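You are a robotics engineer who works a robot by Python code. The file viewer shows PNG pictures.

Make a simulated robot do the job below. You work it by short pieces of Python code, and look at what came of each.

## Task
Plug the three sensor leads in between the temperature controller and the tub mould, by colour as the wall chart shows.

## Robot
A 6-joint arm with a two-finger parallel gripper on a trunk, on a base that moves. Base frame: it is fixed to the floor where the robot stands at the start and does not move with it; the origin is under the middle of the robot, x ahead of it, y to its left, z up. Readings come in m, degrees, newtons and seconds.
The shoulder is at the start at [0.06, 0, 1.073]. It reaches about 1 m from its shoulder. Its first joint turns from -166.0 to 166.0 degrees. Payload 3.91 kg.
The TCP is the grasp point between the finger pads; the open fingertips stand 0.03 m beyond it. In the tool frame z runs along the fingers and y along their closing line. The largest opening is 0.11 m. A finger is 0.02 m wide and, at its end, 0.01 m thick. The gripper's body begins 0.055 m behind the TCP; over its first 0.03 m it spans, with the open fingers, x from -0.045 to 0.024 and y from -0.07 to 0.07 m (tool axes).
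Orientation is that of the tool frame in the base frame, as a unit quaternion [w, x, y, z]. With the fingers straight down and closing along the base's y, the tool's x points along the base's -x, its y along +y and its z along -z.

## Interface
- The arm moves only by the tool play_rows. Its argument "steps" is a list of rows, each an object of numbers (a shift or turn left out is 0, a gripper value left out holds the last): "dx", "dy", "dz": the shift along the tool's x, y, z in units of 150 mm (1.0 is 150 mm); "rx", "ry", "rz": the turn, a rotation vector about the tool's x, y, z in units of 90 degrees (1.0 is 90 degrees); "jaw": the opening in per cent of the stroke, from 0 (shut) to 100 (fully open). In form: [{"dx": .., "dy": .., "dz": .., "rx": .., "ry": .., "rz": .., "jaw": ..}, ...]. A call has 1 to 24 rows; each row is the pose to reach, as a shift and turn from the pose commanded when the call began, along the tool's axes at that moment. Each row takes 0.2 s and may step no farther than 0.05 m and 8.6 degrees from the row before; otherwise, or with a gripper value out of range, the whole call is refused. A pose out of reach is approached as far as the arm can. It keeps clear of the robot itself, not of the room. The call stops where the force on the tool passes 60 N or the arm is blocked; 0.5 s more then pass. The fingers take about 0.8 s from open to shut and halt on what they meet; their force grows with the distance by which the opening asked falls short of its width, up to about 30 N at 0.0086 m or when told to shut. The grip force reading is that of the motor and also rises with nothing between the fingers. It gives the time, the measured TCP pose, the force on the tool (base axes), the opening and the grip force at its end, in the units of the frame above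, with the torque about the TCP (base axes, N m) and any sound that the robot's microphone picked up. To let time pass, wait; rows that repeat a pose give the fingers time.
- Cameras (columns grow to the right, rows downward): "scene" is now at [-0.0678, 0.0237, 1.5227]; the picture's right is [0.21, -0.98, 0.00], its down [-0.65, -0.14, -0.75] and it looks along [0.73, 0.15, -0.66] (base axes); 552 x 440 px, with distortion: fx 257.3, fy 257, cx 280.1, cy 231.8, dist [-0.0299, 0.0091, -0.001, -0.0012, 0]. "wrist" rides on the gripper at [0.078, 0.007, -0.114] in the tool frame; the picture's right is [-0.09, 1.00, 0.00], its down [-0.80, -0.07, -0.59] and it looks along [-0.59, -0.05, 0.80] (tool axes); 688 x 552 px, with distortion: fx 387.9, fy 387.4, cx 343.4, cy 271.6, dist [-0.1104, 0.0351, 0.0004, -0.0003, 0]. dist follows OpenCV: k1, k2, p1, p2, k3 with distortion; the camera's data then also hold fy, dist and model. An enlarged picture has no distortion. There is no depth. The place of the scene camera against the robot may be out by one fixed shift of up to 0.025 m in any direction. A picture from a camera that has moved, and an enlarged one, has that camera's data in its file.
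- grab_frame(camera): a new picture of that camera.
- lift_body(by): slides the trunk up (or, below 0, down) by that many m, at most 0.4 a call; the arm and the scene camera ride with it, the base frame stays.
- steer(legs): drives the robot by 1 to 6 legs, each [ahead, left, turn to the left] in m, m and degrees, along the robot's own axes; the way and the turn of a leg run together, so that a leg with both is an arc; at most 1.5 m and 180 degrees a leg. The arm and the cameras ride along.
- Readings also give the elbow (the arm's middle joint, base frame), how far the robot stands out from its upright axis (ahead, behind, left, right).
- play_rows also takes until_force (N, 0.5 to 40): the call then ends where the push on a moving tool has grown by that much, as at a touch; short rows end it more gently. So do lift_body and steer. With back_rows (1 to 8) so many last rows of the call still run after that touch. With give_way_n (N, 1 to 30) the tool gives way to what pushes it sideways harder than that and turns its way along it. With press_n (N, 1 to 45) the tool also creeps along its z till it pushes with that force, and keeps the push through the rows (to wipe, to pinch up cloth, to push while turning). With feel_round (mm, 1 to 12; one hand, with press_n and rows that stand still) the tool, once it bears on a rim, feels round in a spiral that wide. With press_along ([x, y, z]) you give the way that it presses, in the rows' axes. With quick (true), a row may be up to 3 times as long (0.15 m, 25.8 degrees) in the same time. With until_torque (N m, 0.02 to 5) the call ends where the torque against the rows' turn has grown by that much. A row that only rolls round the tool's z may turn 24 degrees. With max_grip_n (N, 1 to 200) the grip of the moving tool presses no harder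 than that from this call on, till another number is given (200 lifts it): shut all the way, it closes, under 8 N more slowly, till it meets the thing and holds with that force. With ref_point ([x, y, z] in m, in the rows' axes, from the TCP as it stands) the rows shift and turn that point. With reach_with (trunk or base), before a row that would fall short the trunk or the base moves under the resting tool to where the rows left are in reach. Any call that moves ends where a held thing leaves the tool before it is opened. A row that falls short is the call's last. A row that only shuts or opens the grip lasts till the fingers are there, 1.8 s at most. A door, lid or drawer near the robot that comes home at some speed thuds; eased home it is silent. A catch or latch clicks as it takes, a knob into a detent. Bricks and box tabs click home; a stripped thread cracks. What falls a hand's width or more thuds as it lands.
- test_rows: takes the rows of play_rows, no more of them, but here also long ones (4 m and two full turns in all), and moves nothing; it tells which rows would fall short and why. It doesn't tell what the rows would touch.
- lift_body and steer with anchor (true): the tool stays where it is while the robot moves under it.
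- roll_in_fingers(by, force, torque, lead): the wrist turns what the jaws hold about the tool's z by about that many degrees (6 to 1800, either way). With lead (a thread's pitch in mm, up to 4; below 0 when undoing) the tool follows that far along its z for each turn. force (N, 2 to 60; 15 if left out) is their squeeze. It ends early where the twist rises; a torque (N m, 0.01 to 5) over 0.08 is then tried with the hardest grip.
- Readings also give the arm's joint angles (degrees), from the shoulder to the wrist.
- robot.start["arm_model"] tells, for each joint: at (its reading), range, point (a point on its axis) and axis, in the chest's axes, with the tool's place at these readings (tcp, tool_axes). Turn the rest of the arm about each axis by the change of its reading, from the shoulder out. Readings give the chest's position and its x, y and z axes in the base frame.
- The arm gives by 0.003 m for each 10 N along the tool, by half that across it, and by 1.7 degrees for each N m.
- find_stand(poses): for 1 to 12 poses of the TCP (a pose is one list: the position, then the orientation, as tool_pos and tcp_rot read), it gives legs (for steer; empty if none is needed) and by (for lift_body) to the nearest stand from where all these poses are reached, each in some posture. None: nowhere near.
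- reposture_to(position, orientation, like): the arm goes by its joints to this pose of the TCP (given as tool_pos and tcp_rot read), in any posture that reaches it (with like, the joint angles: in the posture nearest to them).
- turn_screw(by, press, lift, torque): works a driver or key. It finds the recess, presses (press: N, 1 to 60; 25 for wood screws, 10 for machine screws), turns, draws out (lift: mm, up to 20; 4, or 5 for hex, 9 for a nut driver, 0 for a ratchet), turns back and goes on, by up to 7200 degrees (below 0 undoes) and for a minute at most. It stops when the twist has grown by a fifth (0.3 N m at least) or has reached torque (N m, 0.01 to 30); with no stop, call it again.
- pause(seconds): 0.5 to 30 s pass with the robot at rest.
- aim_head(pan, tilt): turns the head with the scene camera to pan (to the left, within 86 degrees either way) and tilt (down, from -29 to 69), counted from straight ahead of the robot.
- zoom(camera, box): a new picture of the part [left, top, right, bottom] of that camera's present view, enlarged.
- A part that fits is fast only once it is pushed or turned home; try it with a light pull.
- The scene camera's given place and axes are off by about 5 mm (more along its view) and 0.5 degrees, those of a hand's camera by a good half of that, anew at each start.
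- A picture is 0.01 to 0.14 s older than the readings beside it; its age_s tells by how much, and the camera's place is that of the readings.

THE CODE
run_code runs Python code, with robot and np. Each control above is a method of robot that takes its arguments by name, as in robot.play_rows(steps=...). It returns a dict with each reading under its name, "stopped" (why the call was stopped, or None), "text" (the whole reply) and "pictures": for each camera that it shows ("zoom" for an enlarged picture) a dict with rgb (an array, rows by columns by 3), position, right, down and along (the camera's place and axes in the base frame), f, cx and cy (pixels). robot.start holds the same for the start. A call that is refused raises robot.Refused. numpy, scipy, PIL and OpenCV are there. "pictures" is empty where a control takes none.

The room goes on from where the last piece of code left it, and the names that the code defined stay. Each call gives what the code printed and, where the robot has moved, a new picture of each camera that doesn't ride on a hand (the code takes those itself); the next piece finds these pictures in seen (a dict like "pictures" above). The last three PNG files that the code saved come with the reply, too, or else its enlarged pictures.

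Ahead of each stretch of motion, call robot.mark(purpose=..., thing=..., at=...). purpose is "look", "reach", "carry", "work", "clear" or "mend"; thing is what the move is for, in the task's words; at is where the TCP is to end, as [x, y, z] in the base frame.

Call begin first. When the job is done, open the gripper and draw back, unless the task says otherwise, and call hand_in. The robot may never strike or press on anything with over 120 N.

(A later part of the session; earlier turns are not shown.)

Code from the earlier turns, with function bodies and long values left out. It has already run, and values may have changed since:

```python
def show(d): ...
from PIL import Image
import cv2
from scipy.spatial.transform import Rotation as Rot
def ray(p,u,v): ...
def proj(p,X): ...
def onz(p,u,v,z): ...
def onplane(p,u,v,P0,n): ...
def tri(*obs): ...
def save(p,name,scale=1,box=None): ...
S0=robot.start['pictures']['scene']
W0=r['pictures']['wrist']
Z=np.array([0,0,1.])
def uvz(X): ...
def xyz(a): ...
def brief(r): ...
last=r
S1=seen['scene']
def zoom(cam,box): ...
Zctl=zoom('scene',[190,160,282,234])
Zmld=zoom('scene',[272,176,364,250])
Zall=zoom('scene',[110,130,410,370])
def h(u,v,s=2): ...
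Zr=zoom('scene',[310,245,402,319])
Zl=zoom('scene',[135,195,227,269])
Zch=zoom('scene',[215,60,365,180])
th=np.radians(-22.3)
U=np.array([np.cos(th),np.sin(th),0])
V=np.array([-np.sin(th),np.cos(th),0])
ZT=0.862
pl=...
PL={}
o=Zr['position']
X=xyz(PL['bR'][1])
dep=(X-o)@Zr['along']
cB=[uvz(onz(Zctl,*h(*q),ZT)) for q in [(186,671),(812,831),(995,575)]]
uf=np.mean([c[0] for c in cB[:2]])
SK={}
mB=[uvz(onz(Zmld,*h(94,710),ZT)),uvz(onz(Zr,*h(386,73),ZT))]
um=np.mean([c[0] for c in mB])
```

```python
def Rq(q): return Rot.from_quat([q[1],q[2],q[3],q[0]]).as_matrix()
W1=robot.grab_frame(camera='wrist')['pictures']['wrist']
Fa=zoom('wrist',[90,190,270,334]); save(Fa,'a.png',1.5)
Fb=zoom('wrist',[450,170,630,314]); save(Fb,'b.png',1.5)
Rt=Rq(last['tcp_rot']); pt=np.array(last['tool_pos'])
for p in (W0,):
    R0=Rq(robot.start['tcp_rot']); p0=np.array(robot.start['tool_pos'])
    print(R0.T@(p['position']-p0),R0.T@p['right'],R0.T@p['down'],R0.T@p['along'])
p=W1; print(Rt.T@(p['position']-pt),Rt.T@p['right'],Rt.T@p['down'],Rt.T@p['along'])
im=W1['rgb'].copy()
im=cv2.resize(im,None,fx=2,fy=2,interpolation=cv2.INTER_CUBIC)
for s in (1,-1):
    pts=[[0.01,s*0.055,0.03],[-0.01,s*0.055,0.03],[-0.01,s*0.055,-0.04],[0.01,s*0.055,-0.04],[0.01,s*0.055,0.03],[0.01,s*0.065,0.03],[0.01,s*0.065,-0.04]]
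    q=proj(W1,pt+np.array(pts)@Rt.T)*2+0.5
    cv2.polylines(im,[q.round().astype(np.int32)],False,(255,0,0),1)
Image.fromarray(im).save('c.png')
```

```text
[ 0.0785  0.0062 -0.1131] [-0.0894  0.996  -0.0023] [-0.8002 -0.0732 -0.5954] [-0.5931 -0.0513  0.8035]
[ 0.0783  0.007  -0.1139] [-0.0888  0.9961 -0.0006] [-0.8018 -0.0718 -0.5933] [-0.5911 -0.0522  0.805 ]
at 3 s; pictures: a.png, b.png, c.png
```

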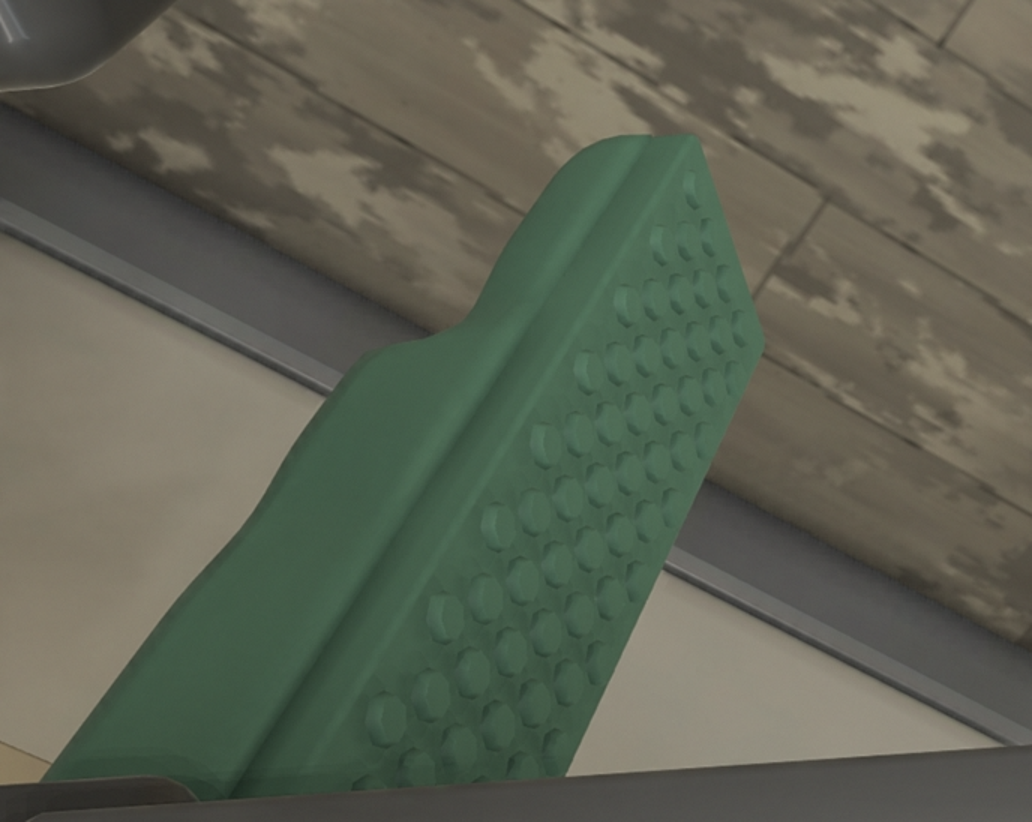

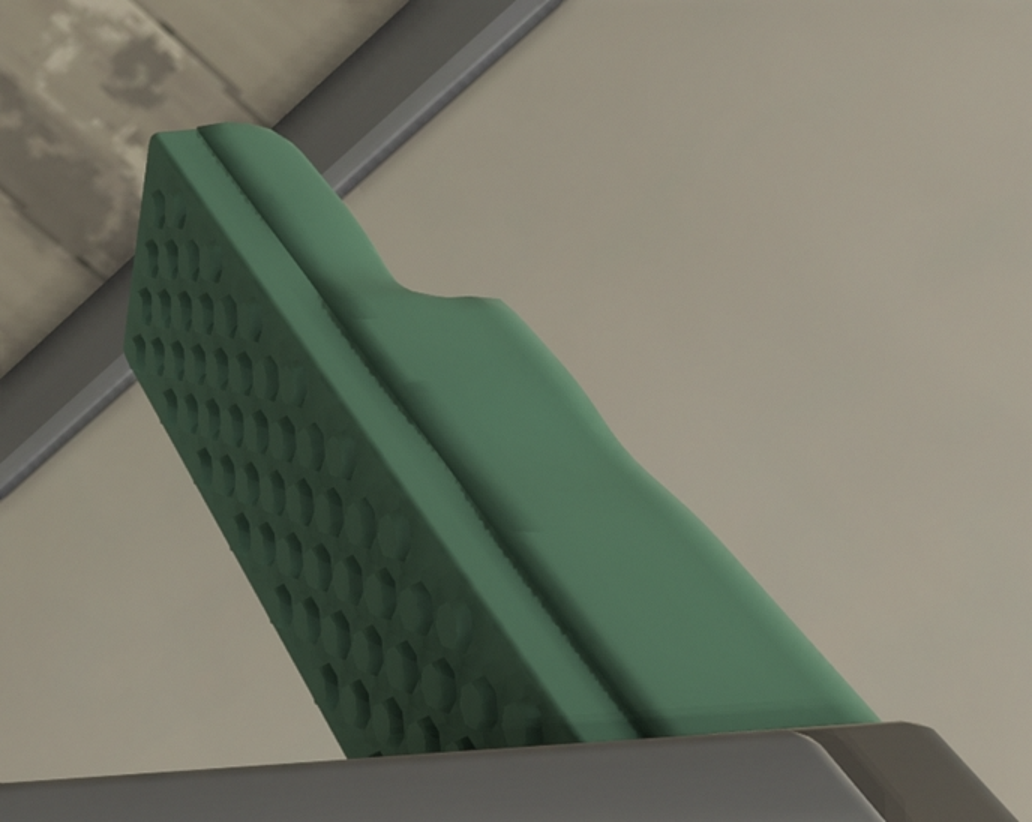

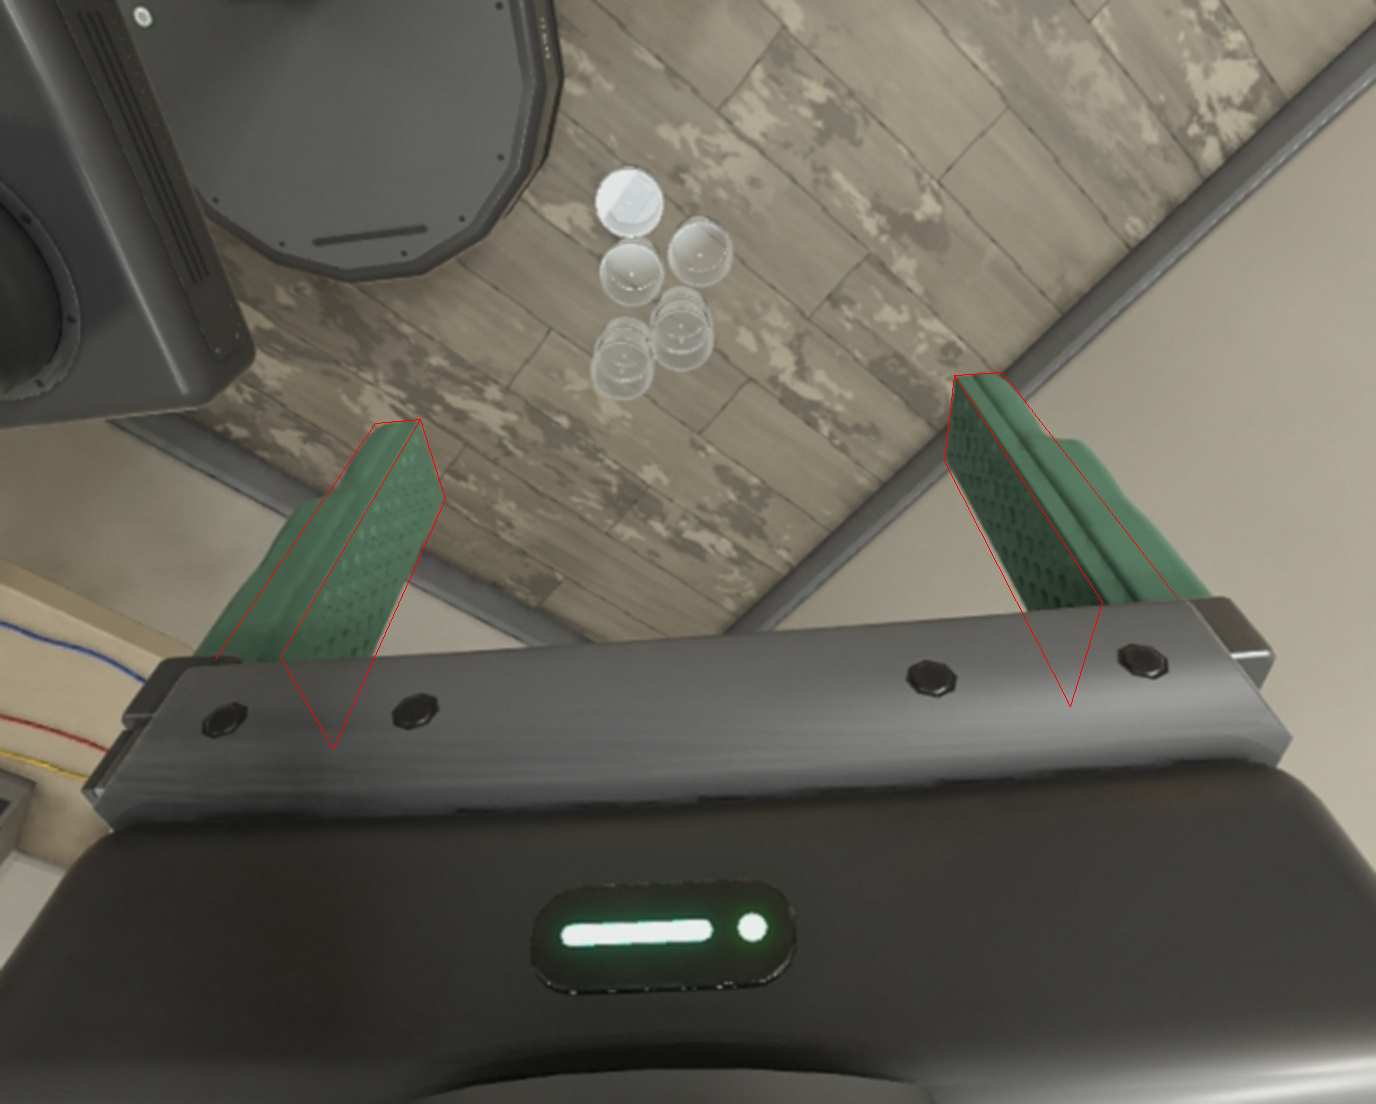

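```python
from scipy.spatial.transform import Slerp
from scipy.interpolate import CubicSpline, PchipInterpolator
ALPHA=35.
GT=np.array([0.0043,0,0.0261])   # grip point in the tool frame
def ori(yaw,tilt=ALPHA,roll=0.):
    y=np.radians(yaw);a=np.radians(tilt); f=np.cos(y)*U+np.sin(y)*V
    z=np.sin(a)*f-np.cos(a)*Z; x=-np.cos(a)*f-np.sin(a)*Z
    R=np.stack([x,np.cross(z,x),z],1)
    return Rot.from_rotvec(f*np.radians(roll)).as_matrix()@R
def cur(r=None):
    r=r or last; return np.array(r['tool_pos'],float),Rq(r['tcp_rot'])
def state(r=None,ref=None):
    p,R=cur(r); g=uvz(p+R@(GT if ref is None else ref))
    y=R[:,1]; f=np.cross(y,Z); f/=np.linalg.norm(f)
    yaw=np.degrees(np.arctan2(f@V,f@U)); roll=np.degrees(np.arcsin(y[2]))
    up=np.cross(f,y); tilt=np.degrees(np.arctan2(R[:,2]@f,-R[:,2]@up))
    return np.array([*g,yaw,tilt,roll])
def topose(s,ref=None):
    R=ori(*s[3:6]); return xyz(s[:3])-R@(GT if ref is None else ref),R
def mkrows(poses,jaws=None,base=None):
    p0,R0=base or cur(); rows=[]
    for i,(p,R) in enumerate(poses):
        d=R0.T@(p-p0)/0.15; w=np.degrees(Rot.from_matrix(R0.T@R).as_rotvec())/90
        row=dict(dx=d[0],dy=d[1],dz=d[2],rx=w[0],ry=w[1],rz=w[2])
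        if jaws is not None and jaws[i] is not None: row['jaw']=jaws[i]
        rows.append({k:round(float(v),5) for k,v in row.items()})
    return rows
def plan(wps,step=0.042,dang=7.5,ramp=2.5,nmin=2,ref=None):
    W=np.array([state(ref=ref)]+[list(w)+[0.]*(6-len(w)) for w in wps],float)
    seg=np.maximum(np.linalg.norm(np.diff(W[:,:3],axis=0),axis=1)/step,np.linalg.norm(np.diff(W[:,3:],axis=0),axis=1)/dang)
    t=np.r_[0,np.cumsum(np.maximum(seg,1e-3))]
    sp=PchipInterpolator(t,W) 
    tt=np.linspace(0,t[-1],400); S=sp(tt); PR=[topose(s,ref) for s in S]
    m=[max(np.linalg.norm(b[0]-a[0])/step,np.degrees(Rot.from_matrix(a[1].T@b[1]).magnitude())/dang) for a,b in zip(PR,PR[1:])]
    m=np.r_[0,np.cumsum(m)]+np.arange(400)*1e-9
    n=max(nmin,int(np.ceil(m[-1]+min(ramp,np.sqrt(m[-1]*ramp)))))
    x=np.linspace(0,n,2001); rp=min(ramp,n/2)
    vel=np.minimum(1,np.minimum(x,n-x)/rp); s=np.r_[0,np.cumsum((vel[1:]+vel[:-1])/2)]; s/=s[-1]
    si=np.interp(np.arange(1,n+1),x,s)*m[-1]
    return sp(np.interp(si,m,tt))
LOG=[]
def play(rows,**kw):
    global last
    last=robot.play_rows(steps=rows,**kw); LOG.append({k:v for k,v in last.items() if k!='pictures'})
    brief(last); print('  state',state(),'F(uvz)',uvz(last['force'])); return last
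def go(wps,purpose,thing,jaw=None,test=False,step=0.042,dang=7.5,ramp=2.5,ref=None,jaw_from=0,**kw):
    S=plan(wps,step,dang,ramp,ref=ref); poses=[topose(s,ref) for s in S]
    jaws=None
    if jaw is not None:
        j0=last['opening']/0.11*100; n=len(S)
        jaws=[None if i<jaw_from else float(np.clip(j0+(jaw-j0)*min(1,(i-jaw_from+1)/max(1,min(6,n-jaw_from))),0,100)) for i in range(n)]
    rows=mkrows(poses,jaws)
    if test:
        print(len(rows)); print(S); print(robot.test_rows(steps=rows[:24])['text']); return
    assert len(rows)<=24,len(rows)
    if purpose: robot.mark(purpose=purpose,thing=thing,at=[round(float(v),4) for v in poses[-1][0]])
    return play(rows,**kw)
PICS={}
def wpic(name):
    p=robot.grab_frame(camera='wrist')['pictures']['wrist']; p['tool']=cur(); PICS[name]=p; return p
print(state())
go([[0.10,0.68,1.14,48,14],[0.40,0.66,1.02,58,30]],'reach','red lead, left plug',jaw=35,test=True)
for w in ([0.529,0.681,0.87,88,35],[0.541,0.775,0.87,91,35],[0.605,0.692,0.909,0,35],[0.605,0.2,0.909,0,35],[0.497,0.058,0.87,-92,35],[0.377,0.152,0.87,-90,35],[0.38,0.775,0.87,90,35]):
    print(robot.test_rows(steps=mkrows([topose(w+[0])]))['text'])
```

```text
[-0.2819  0.5882  1.1904 42.5813  0.2055 -0.1532]
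20
[[-0.2742  0.5913  1.1904 42.6163  0.4166 -0.1485]
 [-0.251   0.6003  1.1899 42.7462  1.0706 -0.1345]
 [-0.2142  0.6141  1.1882 43.0252  2.1692 -0.1127]
 [-0.1751  0.6278  1.1852 43.411   3.4079 -0.0904]
 [-0.1358  0.6404  1.181  43.8849  4.7297 -0.0694]
 [-0.0961  0.6517  1.1758 44.4398  6.1326 -0.0502]
 [-0.0562  0.6615  1.1696 45.0677  7.6143 -0.0332]
 [-0.016   0.6694  1.1627 45.7598  9.1717 -0.0191]
 [ 0.0244  0.6754  1.1551 46.5061 10.8003 -0.0084]
 [ 0.065   0.679   1.1471 47.2952 12.4938 -0.0019]
 [ 0.1056  0.68    1.1388 48.1153 14.2442  0.    ]
 [ 0.1458  0.6799  1.1289 49.0448 16.0718  0.    ]
 [ 0.1854  0.6796  1.1167 50.117  17.9813  0.    ]
 [ 0.2243  0.6786  1.1026 51.3087 19.9595  0.    ]
 [ 0.2624  0.6769  1.087  52.5986 21.9956  0.    ]
 [ 0.3     0.6742  1.0701 53.9674 24.0802  0.    ]
 [ 0.3369  0.6703  1.0524 55.3976 26.2054  0.    ]
 [ 0.3714  0.6653  1.0349 56.7984 28.2552  0.    ]
 [ 0.3929  0.6614  1.0238 57.6982 29.5624  0.    ]
 [ 0.4     0.66    1.02   58.     30.      0.    ]]
every row is in reach
every row is in reach
every row is in reach
every row is in reach
would fall short: row 1 (row 1: the arm would meet the robot's body; short by 0.453 m and 24.0 degrees; another posture of the arm reaches the last pose; with reach_with the robot looks for a place from which the rows are in reach)
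would fall short: row 1 (row 1: the arm would meet the robot's body; short by 0.63 m and 87.0 degrees; another posture of the arm reaches the last pose; with reach_with the robot looks for a place from which the rows are in reach)
would fall short: row 1 (row 1: the arm would meet the robot's body; short by 0.466 m and 74.0 degrees; another posture of the arm reaches the last pose; with reach_with the robot looks for a place from which the rows are in reach)
every row is in reach
at 3 s; pictures: scene
```

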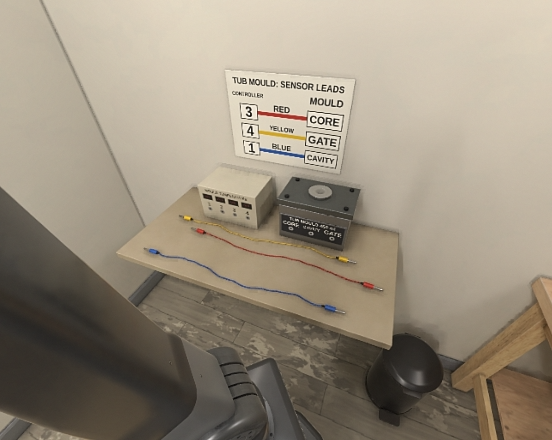

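```python
chain=[[0.40,0.66,1.02,58,30],[0.529,0.681,0.87,88,35],[0.605,0.582,0.909,0,35],[0.541,0.775,0.87,91,35],[0.605,0.527,0.909,0,35],[0.541,0.152,0.87,-90,35],[0.605,0.2,0.909,0,35],[0.497,0.058,0.87,-92,35],[0.605,0.354,0.909,0,35],[0.377,0.152,0.87,-90,35],[0.605,0.28,0.909,0,35],[0.38,0.775,0.87,90,35]]
t=robot.test_rows(steps=mkrows([topose(w+[0]) for w in chain[:9]]))['text']; print(t)
t2=robot.test_rows(steps=mkrows([topose(w+[0]) for w in chain[:1]+chain[8:]]))['text']; print(t2)
if 'short' not in t+t2:
    go([[0.10,0.68,1.14,48,14],[0.40,0.66,1.02,58,30]],'reach','red lead, left plug',jaw=35,jaw_from=8)
    p=wpic('w2'); Image.fromarray(p['rgb'][::-1,::-1]).resize((1376,1104),Image.BICUBIC).save('a.png')
    s=robot.grab_frame(camera='scene')['pictures']['scene']; save(s,'b.png',2)
```

```text
would fall short: row 7, 8 (row 7: joint 4 at its end (1 is at the shoulder); short by 0.01 m and 12.0 degrees; another posture of the arm reaches the last pose; with reach_with the robot looks for a place from which the rows are in reach)
would fall short: row 2, 4, 5 (row 2: the arm can't take that pose from this posture; short by 0.148 m and 23.0 degrees; another posture of the arm reaches the last pose; with reach_with the robot looks for a place from which the rows are in reach)
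at 3 s; pictures: scene
```

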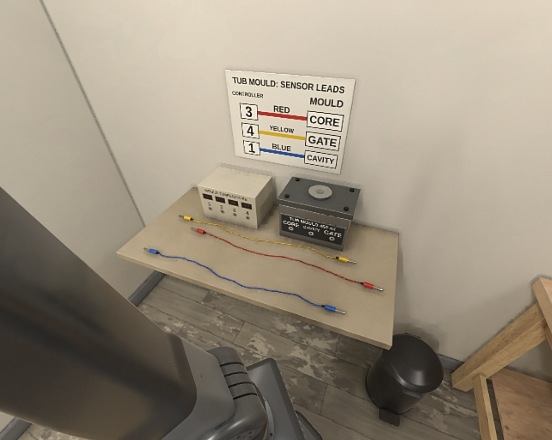

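```python
from scipy.optimize import least_squares
AM=robot.start['arm_model']
def fk(q,chest=None,dz=0):
    R=np.eye(3);t=np.zeros(3);pts=[]
    for i in range(7):
        ax=np.array(AM['axis'][i]);pt=np.array(AM['point'][i]); pts.append(R@pt+t)
        if np.linalg.norm(ax)<.5: continue
        Ri=Rot.from_rotvec(ax/np.linalg.norm(ax)*np.radians(q[i]-AM['at'][i])).as_matrix()
        t=t+R@(pt-Ri@pt);R=R@Ri
    C=np.array(last['chest axes']).T; c=np.array(last['chest position'])+[0,0,dz]
    return c+C@(R@np.array(AM['tcp'])+t),C@R@np.array(AM['tool_axes']).T,[c+C@p for p in pts]
print(fk(last['joint angles'])[:2],cur())
def ik(pose,q0,dz=0):
    idx=[0,1,3,4,5,6]
    def f(x):
        q=np.zeros(7);q[idx]=x;p,R,_=fk(q,dz=dz)
        return np.r_[(p-pose[0])*5,Rot.from_matrix(R.T@pose[1]).as_rotvec()]
    s=least_squares(f,np.array(q0,float)[idx]);q=np.zeros(7);q[idx]=s.x;return q,s.cost
for dz in (-0.15,-0.22):
    print(dz); q=np.array(last['joint angles']); s0=state()
    for w in chain+[[0.55,0.28,0.93,0,35],[0.48,0.28,0.95,0,35]]:
        w=np.array(w+[0.])
        for k in np.linspace(0,1,7)[1:]: q,c=ik(topose(s0+(w-s0)*k),q,dz)
        s0=w; print(w[:5],q.round(0),round(c,6),'elbow',uvz(fk(q,dz=dz)[2][3]).round(2))
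```

```text
(array([-0.0338,  0.6511,  1.2171]), array([[-0.9381, -0.3463,  0.0009],
       [-0.3463,  0.9381, -0.0017],
       [-0.0003, -0.0019, -1.    ]])) (array([-0.0337,  0.6527,  1.2165]), array([[-0.938 , -0.3466,  0.0043],
       [-0.3466,  0.938 , -0.0013],
       [-0.0036, -0.0027, -1.    ]]))
-0.15
[ 0.4   0.66  1.02 58.   30.  ] [-10.  19.   0.  83.   4.  49.  -7.] 0.0 elbow [0.08 0.33 1.35]
[ 0.529  0.681  0.87  88.    35.   ] [  7.  44.   0.  65.  35.  53. -70.] 0.0 elbow [0.24 0.42 1.27]
[ 0.605  0.582  0.909  0.    35.   ] [  2.  40.   0.  78. -36.  39.  65.] 0.0 elbow [0.21 0.42 1.28]
[ 0.541  0.775  0.87  91.    35.   ] [  1.  53.   0.  50.  31.  57. -62.] 0.0 elbow [0.26 0.47 1.22]
[ 0.605  0.527  0.909  0.    35.   ] [  6.  37.   0.  84. -36.  35.  62.] 0.0 elbow [0.2  0.39 1.3 ]
[  0.541   0.152   0.87  -90.     35.   ] [ 35.  39.   0.  88. -39.  64. 119.] 0.0 elbow [0.26 0.29 1.29]
[ 0.605  0.2    0.909  0.    35.   ] [42. 29.  0. 91. -1. 25.  1.] 0.0 elbow [0.19 0.26 1.32]
[  0.497   0.058   0.87  -92.     35.   ] [ 46.  36.   0.  95. -43.  57. 116.] 0.0 elbow [0.24 0.25 1.3 ]
[ 0.605  0.354  0.909  0.    35.   ] [ 24.  30.   0.  95. -27.  24.  40.] 0.0 elbow [0.19 0.32 1.32]
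[  0.377   0.152   0.87  -90.     35.   ] [ 31.  23.   0. 117. -42.  57. 130.] 0.0 elbow [0.14 0.28 1.34]
[ 0.605  0.28   0.909  0.    35.   ] [ 32.  29.   0.  94. -15.  23.  23.] 0.0 elbow [0.19 0.29 1.32]
[ 0.38   0.775  0.87  90.    35.   ] [-11.  39.   0.  76.  32.  40. -57.] 0.0 elbow [0.16 0.45 1.29]
[ 0.55  0.28  0.93  0.   35.  ] [ 31.  21.   0. 102. -17.  24.  25.] 0.0 elbow [0.13 0.28 1.34]
[ 0.48  0.28  0.95  0.   35.  ] [ 28.  10.   0. 111. -19.  25.  29.] 0.0 elbow [0.05 0.27 1.36]
-0.22
[ 0.4   0.66  1.02 58.   30.  ] [-10.  16.   0.  74.   3.  60.  -6.] 0.0 elbow [0.07 0.32 1.28]
[ 0.529  0.681  0.87  88.    35.   ] [  7.  40.   0.  61.  32.  60. -64.] 0.0 elbow [0.22 0.4  1.21]
[ 0.605  0.582  0.909  0.    35.   ] [  1.  36.   0.  72. -31.  48.  57.] 0.0 elbow [0.19 0.4  1.23]
[ 0.541  0.775  0.87  91.    35.   ] [  1.  49.   0.  46.  29.  64. -57.] 0.0 elbow [0.24 0.45 1.17]
[ 0.605  0.527  0.909  0.    35.   ] [  6.  32.   0.  78. -29.  44.  53.] 0.0 elbow [0.18 0.37 1.24]
[  0.541   0.152   0.87  -90.     35.   ] [ 35.  34.   0.  84. -37.  72. 113.] 0.0 elbow [0.22 0.29 1.24]
[ 0.605  0.2    0.909  0.    35.   ] [42. 24.  0. 86. -0. 36.  1.] 0.0 elbow [0.15 0.26 1.27]
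[  0.497   0.058   0.87  -92.     35.   ] [ 45.  30.   0.  90. -39.  65. 108.] 0.0 elbow [0.2  0.25 1.25]
[ 0.605  0.354  0.909  0.    35.   ] [ 23.  25.   0.  88. -19.  36.  32.] 0.0 elbow [0.15 0.31 1.26]
[  0.377   0.152   0.87  -90.     35.   ] [ 31.  15.   0. 111. -38.  67. 121.] 0.0 elbow [0.09 0.27 1.28]
[ 0.605  0.28   0.909  0.    35.   ] [ 32.  23.   0.  88. -11.  34.  18.] 0.0 elbow [0.15 0.28 1.27]
[ 0.38   0.775  0.87  90.    35.   ] [-11.  34.   0.  73.  27.  48. -50.] 0.0 elbow [0.14 0.42 1.24]
[ 0.55  0.28  0.93  0.   35.  ] [ 31.  15.   0.  95. -12.  36.  19.] 0.0 elbow [0.09 0.27 1.28]
[ 0.48  0.28  0.95  0.   35.  ] [ 28.   5.   0. 103. -13.  39.  22.] 0.0 elbow [0.01 0.26 1.29]
at 3 s; pictures: none, as the robot has not moved
```

```python
p,R=cur()
robot.mark(purpose='reach',thing='red lead, left plug',at=[float(p[0]),float(p[1]),float(p[2]-0.2)])
last=robot.lift_body(by=-0.2); print(last['text'])
t=robot.test_rows(steps=mkrows([topose(w+[0]) for w in chain[:9]]))['text']; print(t)
t2=robot.test_rows(steps=mkrows([topose(w+[0]) for w in chain[:1]+chain[8:]]))['text']; print(t2)
if 'short' not in t:
    go([[0.10,0.67,1.00,48,14],[0.41,0.655,0.99,56,30]],'reach','red lead, left plug',jaw=35,jaw_from=8)
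    p=wpic('w2'); Image.fromarray(p['rgb'][::-1,::-1]).resize((1376,1104),Image.BICUBIC).save('a.png')
    s=robot.grab_frame(camera='scene')['pictures']['scene']; save(s,'b.png',2)
```

```text
time_s: 6.4
tool_pos: [-0.0346, 0.6532, 1.0169]
tcp_rot: [0.002, -0.176, 0.984, -0.001]
force: [-0.3, 0.9, -0.6]
ft_torque: [0.02, -0.03, -0.01]
opening: 0.1098
finger_force: 0.0
joint angles: [-98.6, 18.3, 0.0, 75.9, 0.0, 85.9, 98.6]
elbow: [0.0806, 0.3074, 1.2987]
trunk travel left (down, up): [-0.288, 0.252]
robot x, y, heading: [0.0673, 0.2125, 20.5]
stands out: [0.28, 0.28, 0.519, 0.28]
chest position: [0.0666, 0.2128, 0.874]
chest axes: [[0.9381, 0.3463, 0.0006], [-0.3463, 0.9381, -0.0012], [-0.001, 0.0009, 1.0]]
head pan, tilt: [-22.0, 41.9]
every row is in reach
every row is in reach
{'time_s': 11.3, 'tool_pos': [0.6204, 0.4426, 1.0122], 'tcp_rot': [0.247, -0.279, 0.925, 0.076], 'force': [-0.4, 0.1, -0.5], 'ft_torque': [0.0, -0.03, -0.02], 'opening': 0.0392, 'finger_force': 0.1, 'joint angles': [-8.7, 18.3, 0.0, 80.6, 3.2, 51.3, -6.0], 'stopped': None}
  >> ["joints allow a turn about the tool's z of: [170.0, -160.0]"]
  state [ 0.4112  0.6527  0.9874 55.9114 29.9494  0.1589] F(uvz) [-0.408  -0.0593 -0.5   ]
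at 11 s; pictures: scene, a.png, b.png
```

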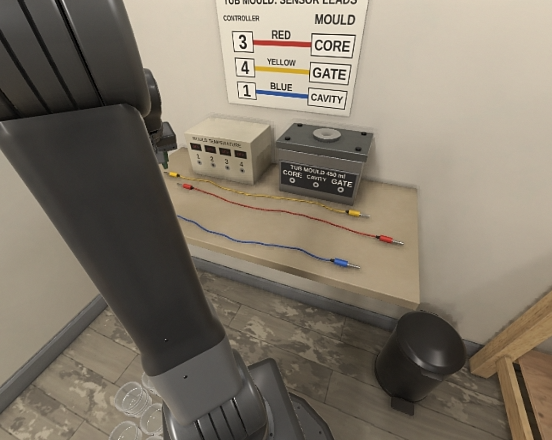

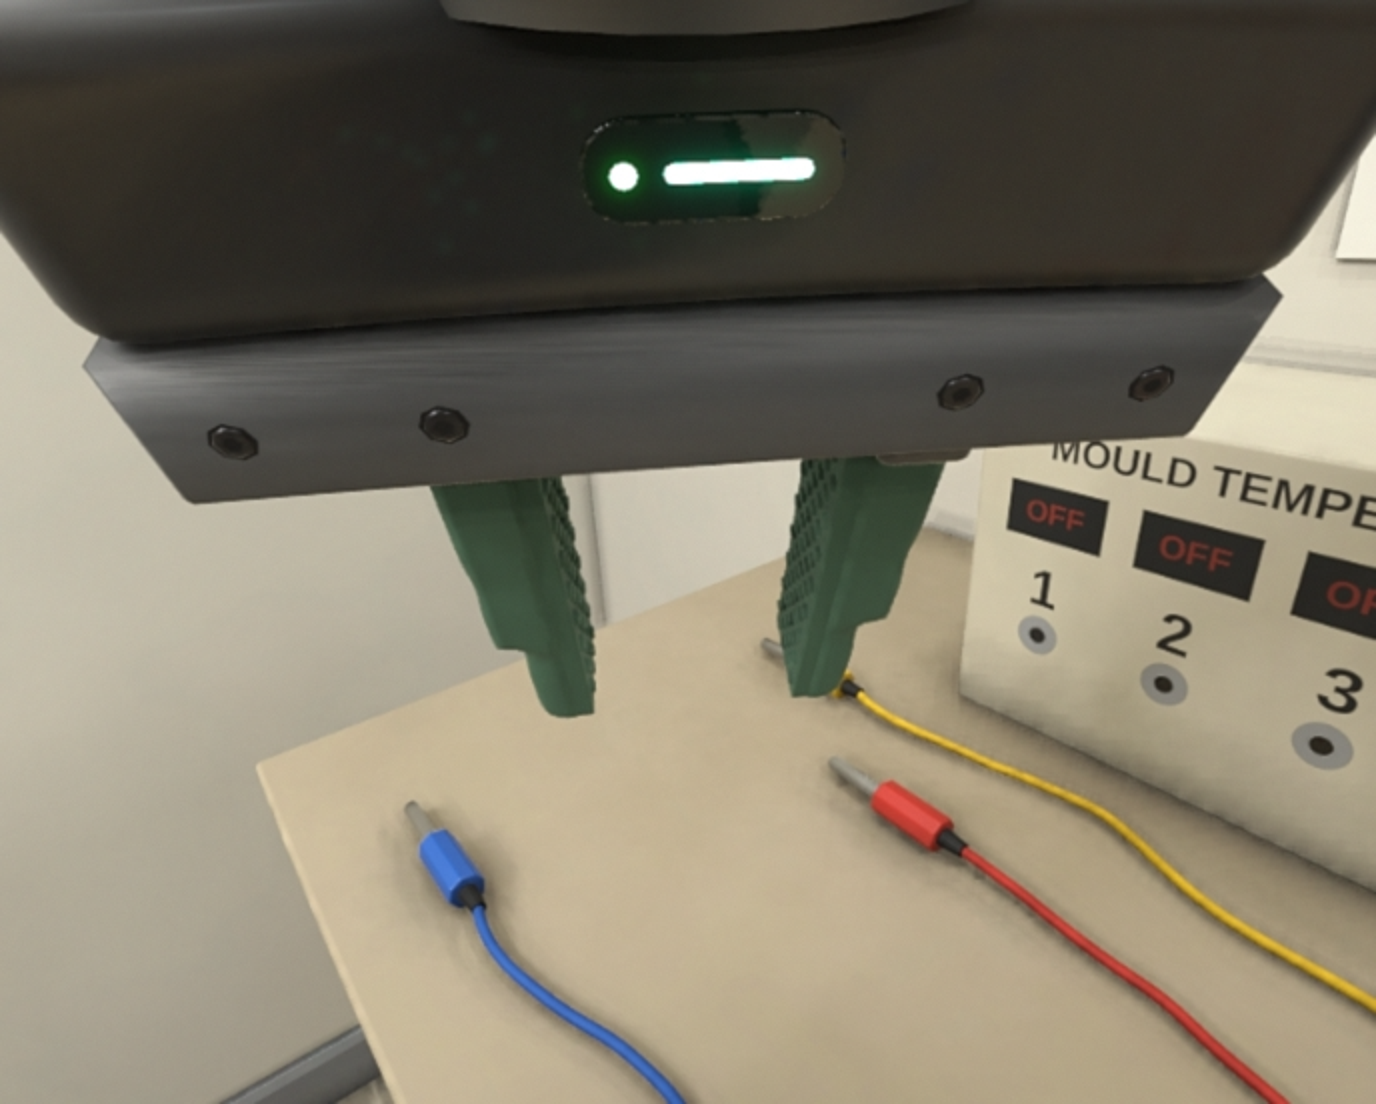

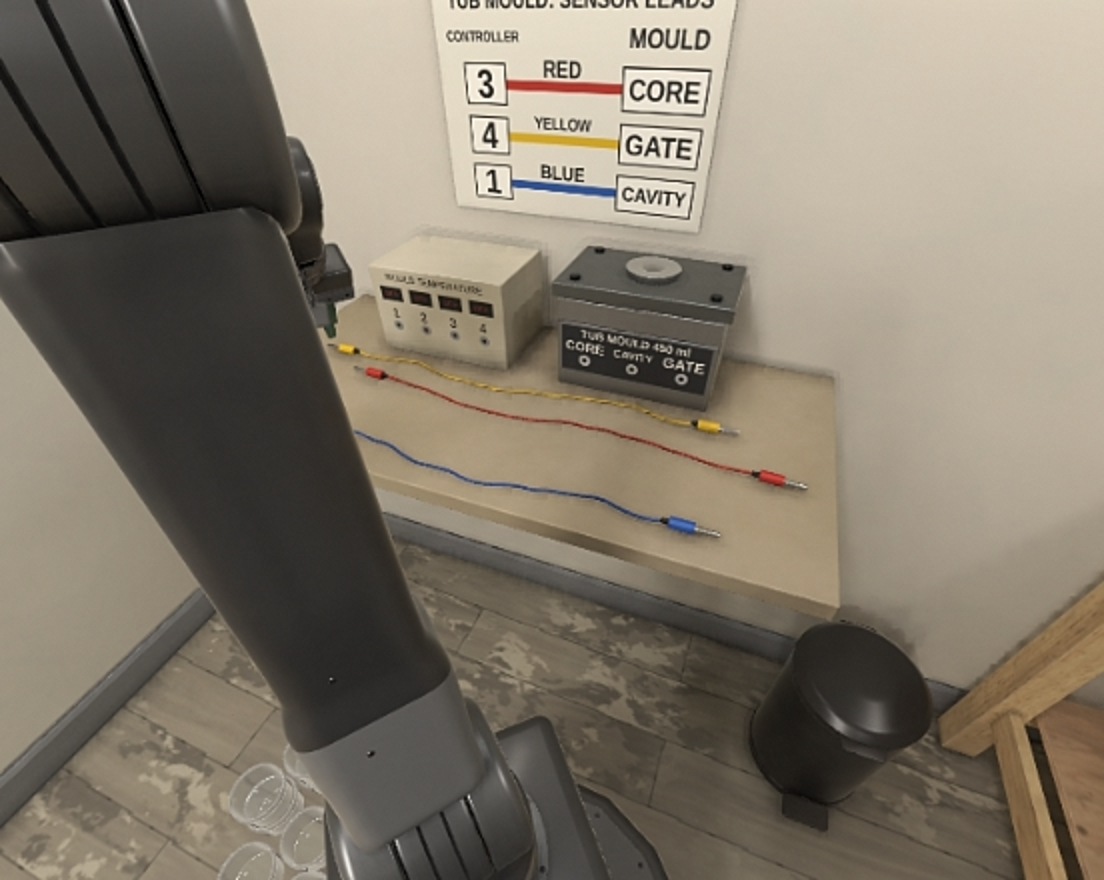

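```python
def flip(p):
    q=dict(p); H,Wd=p['rgb'].shape[:2]
    q['rgb']=p['rgb'][::-1,::-1].copy(); q['right']=-p['right']; q['down']=-p['down']; q['cx']=Wd-1-p['cx']; q['cy']=H-1-p['cy']
    if 'dist' in p: q['dist']=np.array(p['dist'])*[1,1,-1,-1,1]
    return q
def wfull(name):
    p=flip(robot.grab_frame(camera='wrist')['pictures']['wrist']); p['tool']=cur(); PICS[name]=p; return p
def wzoom(name,full,X=None,px=None,w=115):
    if px is None: px=proj(full,X)[0]
    u,v=687-px[0],551-px[1]; hh=w*552/688
    u=np.clip(u,w/2,688-w/2); v=np.clip(v,hh/2,552-hh/2)
    p=flip(zoom('wrist',[u-w/2,v-hh/2,u+w/2,v+hh/2])); p['tool']=cur(); PICS[name]=p; return p
def szoom(name,X,w=92):
    s=robot.grab_frame(camera='scene')['pictures']['scene']; u,v=proj(s,X)[0]; hh=w*440/552
    p=zoom('scene',[u-w/2,v-hh/2,u+w/2,v+hh/2]); p['tool']=cur(); PICS[name]=p; return p
w2=wfull('w2')
for n,qs,qw in [('1',(246,582),(1037,635)),('2',(391,618),(1163,684)),('3',(540,654),(1321,746)),('cBL',(186,671),(961,693))]:
    X,e=tri((Zctl,*h(*qs)),(w2,*h(*qw))); print(n,uvz(X),e)
for n,qs,qw in [('rtip',(678,398),(832,762)),('rboot',(855,454),(964,850)),('btip',(107,636),(411,804)),('bboot',(298,696),(478,907)),('yboot',(701,294),(861,694))]:
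    X,e=tri((Zl,*h(*qs)),(w2,*h(*qw))); print(n,uvz(X),e)
X,e=tri((Zall,*h(26,451)),(w2,*h(257,766)));print('FL',uvz(X),e)
p,R=cur()
for q in [(190,502),(84,366),(1187,434),(1283,295),(60,310),(1300,250),(0,215),(1375,125)]:
    print(q,[ (R.T@(onplane(w2,*h(*q),p+R[:,0]*x,R[:,0])-p)).round(4) for x in (0.024,0.03)])
a=szoom('s2hand',p-R[:,2]*0.07,w=92); save(a,'a.png',2)
b=wzoom('w2red',w2,xyz([0.529,0.69,0.87]),w=115); save(b,'b.png',1.5)
```

```text
1 [0.6205 0.686  0.9081] [0.005312426114514154, 0.005312426114514142]
2 [0.6169 0.6302 0.9104] [0.0048577249317696145, 0.004857724931769649]
3 [0.6165 0.5764 0.9105] [0.004709673773464686, 0.004709673773464991]
cBL [0.6127 0.7138 0.8685] [0.004952511396039045, 0.00495251139603929]
rtip [0.4783 0.6738 0.9237] [0.004642319993602374, 0.004642319993602211]
rboot [0.5058 0.6398 0.8911] [0.00278509903503094, 0.0027850990350307735]
btip [0.3914 0.841  0.8458] [0.004973822925762376, 0.004973822925762553]
bboot [0.3857 0.7574 0.8572] [0.00526711456210674, 0.005267114562106845]
yboot [0.5803 0.7488 0.8655] [0.005235259635969315, 0.005235259635969297]
FL [0.3407 0.9276 0.8396] [0.004878906954488238, 0.0048789069544883665]
(190, 502) [array([ 0.024 ,  0.054 , -0.0563]), array([ 0.03  ,  0.0488, -0.0627])]
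(84, 366) [array([ 0.024 ,  0.0543, -0.074 ]), array([ 0.03  ,  0.0491, -0.0784])]
(1187, 434) [array([ 0.024 , -0.051 , -0.0572]), array([ 0.03  , -0.0444, -0.0634])]
(1283, 295) [array([ 0.024 , -0.0512, -0.0748]), array([ 0.03  , -0.0446, -0.0791])]
(60, 310) [array([ 0.024 ,  0.0529, -0.0795]), array([ 0.03  ,  0.0479, -0.0832])]
(1300, 250) [array([ 0.024 , -0.0498, -0.0794]), array([ 0.03  , -0.0434, -0.0832])]
(0, 215) [array([ 0.024 ,  0.0522, -0.0874]), array([ 0.03  ,  0.0472, -0.0903])]
(1375, 125) [array([ 0.024 , -0.049 , -0.0898]), array([ 0.03  , -0.0426, -0.0924])]
at 11 s; pictures: a.png, b.png
```

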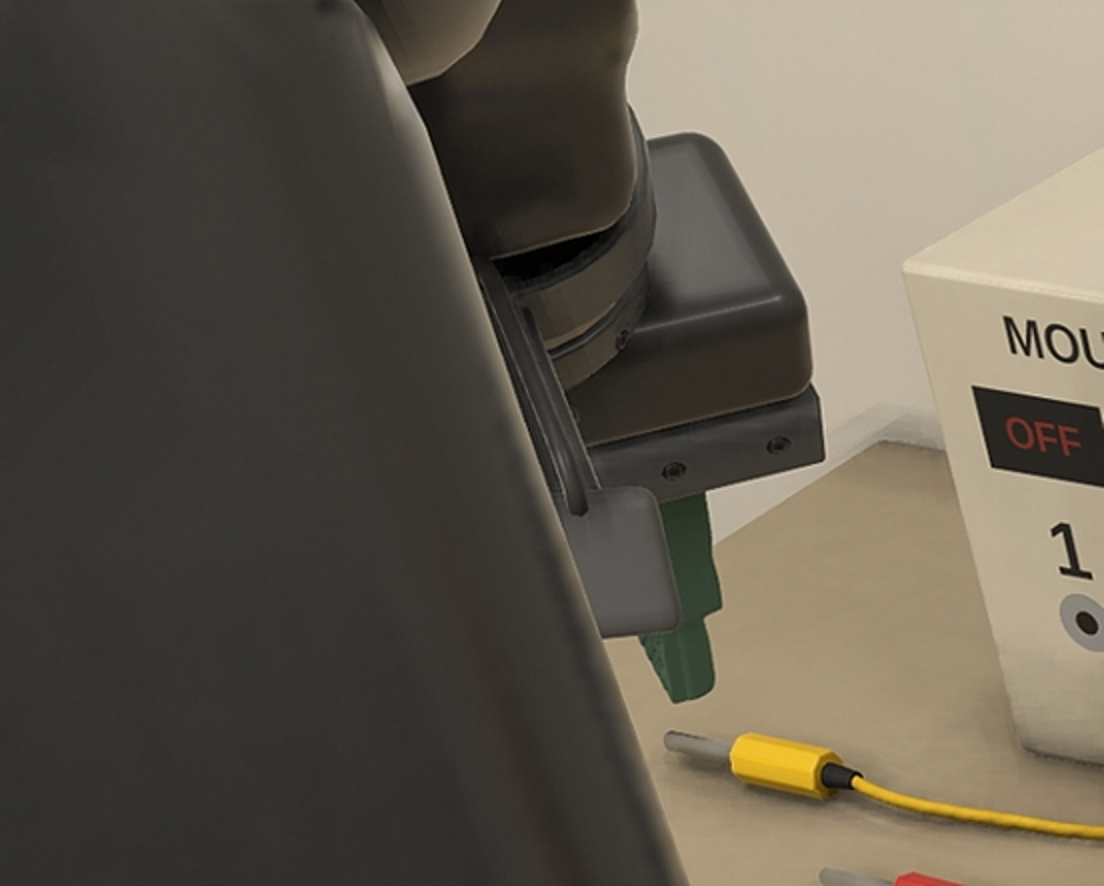

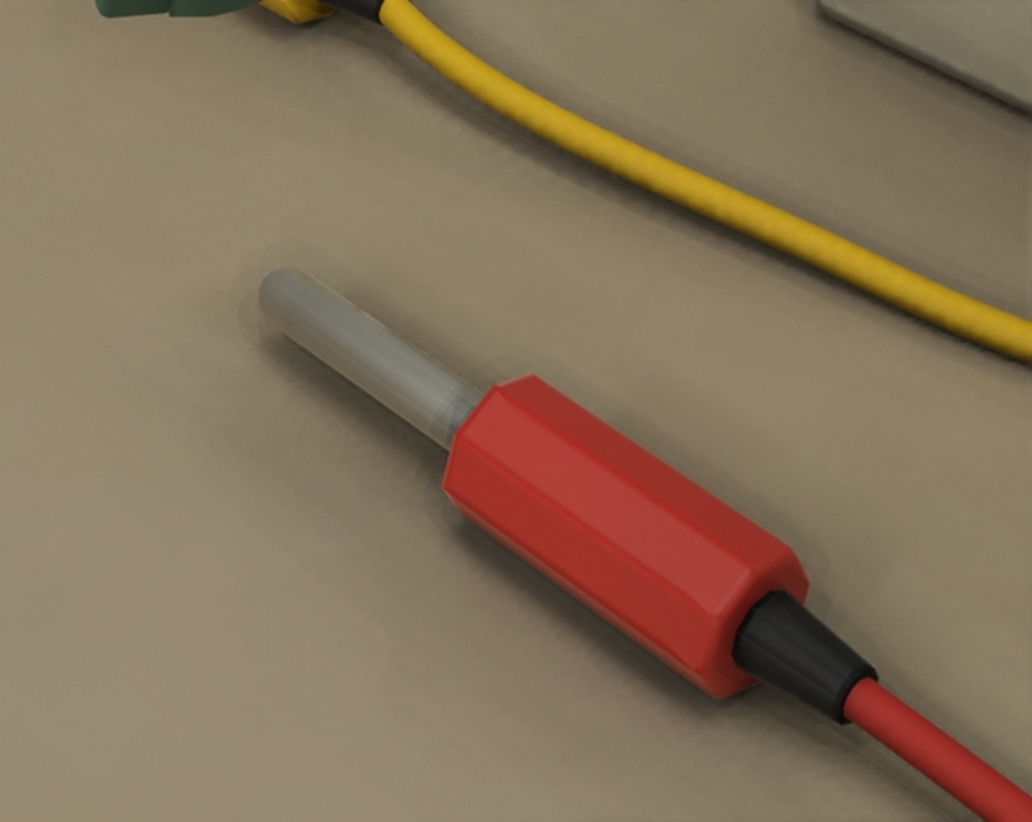

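```python
def blob(p,X=None,px=None,rad=None,dark=True):
    # centre of the dark hole near a predicted pixel
    if px is None: px=proj(p,X)[0]
    g=p['rgb'].astype(float).mean(2); u,v=int(round(px[0])),int(round(px[1])); rad=rad or 12
    x0,y0=max(0,u-rad),max(0,v-rad); sub=g[y0:v+rad+1,x0:u+rad+1]
    sm=cv2.GaussianBlur(sub,(0,0),1.0)
    c=sm[v-y0,u-x0]; hi=np.percentile(sm,75); t=(c+hi)/2
    n,lab=cv2.connectedComponents((sm<t).astype(np.uint8)); m=lab==lab[v-y0,u-x0]
    ys,xs=np.nonzero(m); return np.array([xs.mean()+x0,ys.mean()+y0]),len(xs)
Zc2=szoom('s2ctl',xyz([0.623,0.61,0.91])); save(Zc2,'a.png',2)
Zm2=szoom('s2mld',xyz([0.623,0.27,0.91])); save(Zm2,'b.png',2)
OBS=[]  # (camera kind, pose id, picture, landmark, u, v)
def add(kind,pid,p,name,px): OBS.append((kind,pid,p,name,np.array(px,float)))
for n,q in {'1':(246,582),'2':(391,618),'3':(540,654),'4':(694,692)}.items():
    c,a=blob(Zctl,px=h(*q),rad=9); add('s','s1',Zctl,n,c); print(n,c,a)
for n,q in {'CORE':(226,628),'CAVITY':(465,687),'GATE':(715,749)}.items():
    c,a=blob(Zmld,px=h(*q),rad=9); add('s','s1',Zmld,n,c); print(n,c,a)
for n in ['1','2','3','4']: print(n,proj(Zc2,xyz(SK[n]))[0]*2)
for n in ['CORE','CAVITY','GATE']: print(n,proj(Zm2,xyz(SK[n]))[0]*2)
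```

```text
1 [122.8793 290.7931] 58
2 [195.3125 308.8281] 64
3 [269.5758 326.9394] 66
4 [346.5507 345.971 ] 69
CORE [112.4719 313.6067] 89
CAVITY [232.2604 343.3333] 96
GATE [357.2277 374.1188] 101
1 [307.9767 398.9142]
2 [473.1853 431.4393]
3 [643.6579 463.6667]
4 [820.6776 498.1984]
CORE [233.1329 387.0865]
CAVITY [514.4043 441.9672]
GATE [810.7929 500.1875]
at 11 s; pictures: a.png, b.png
```

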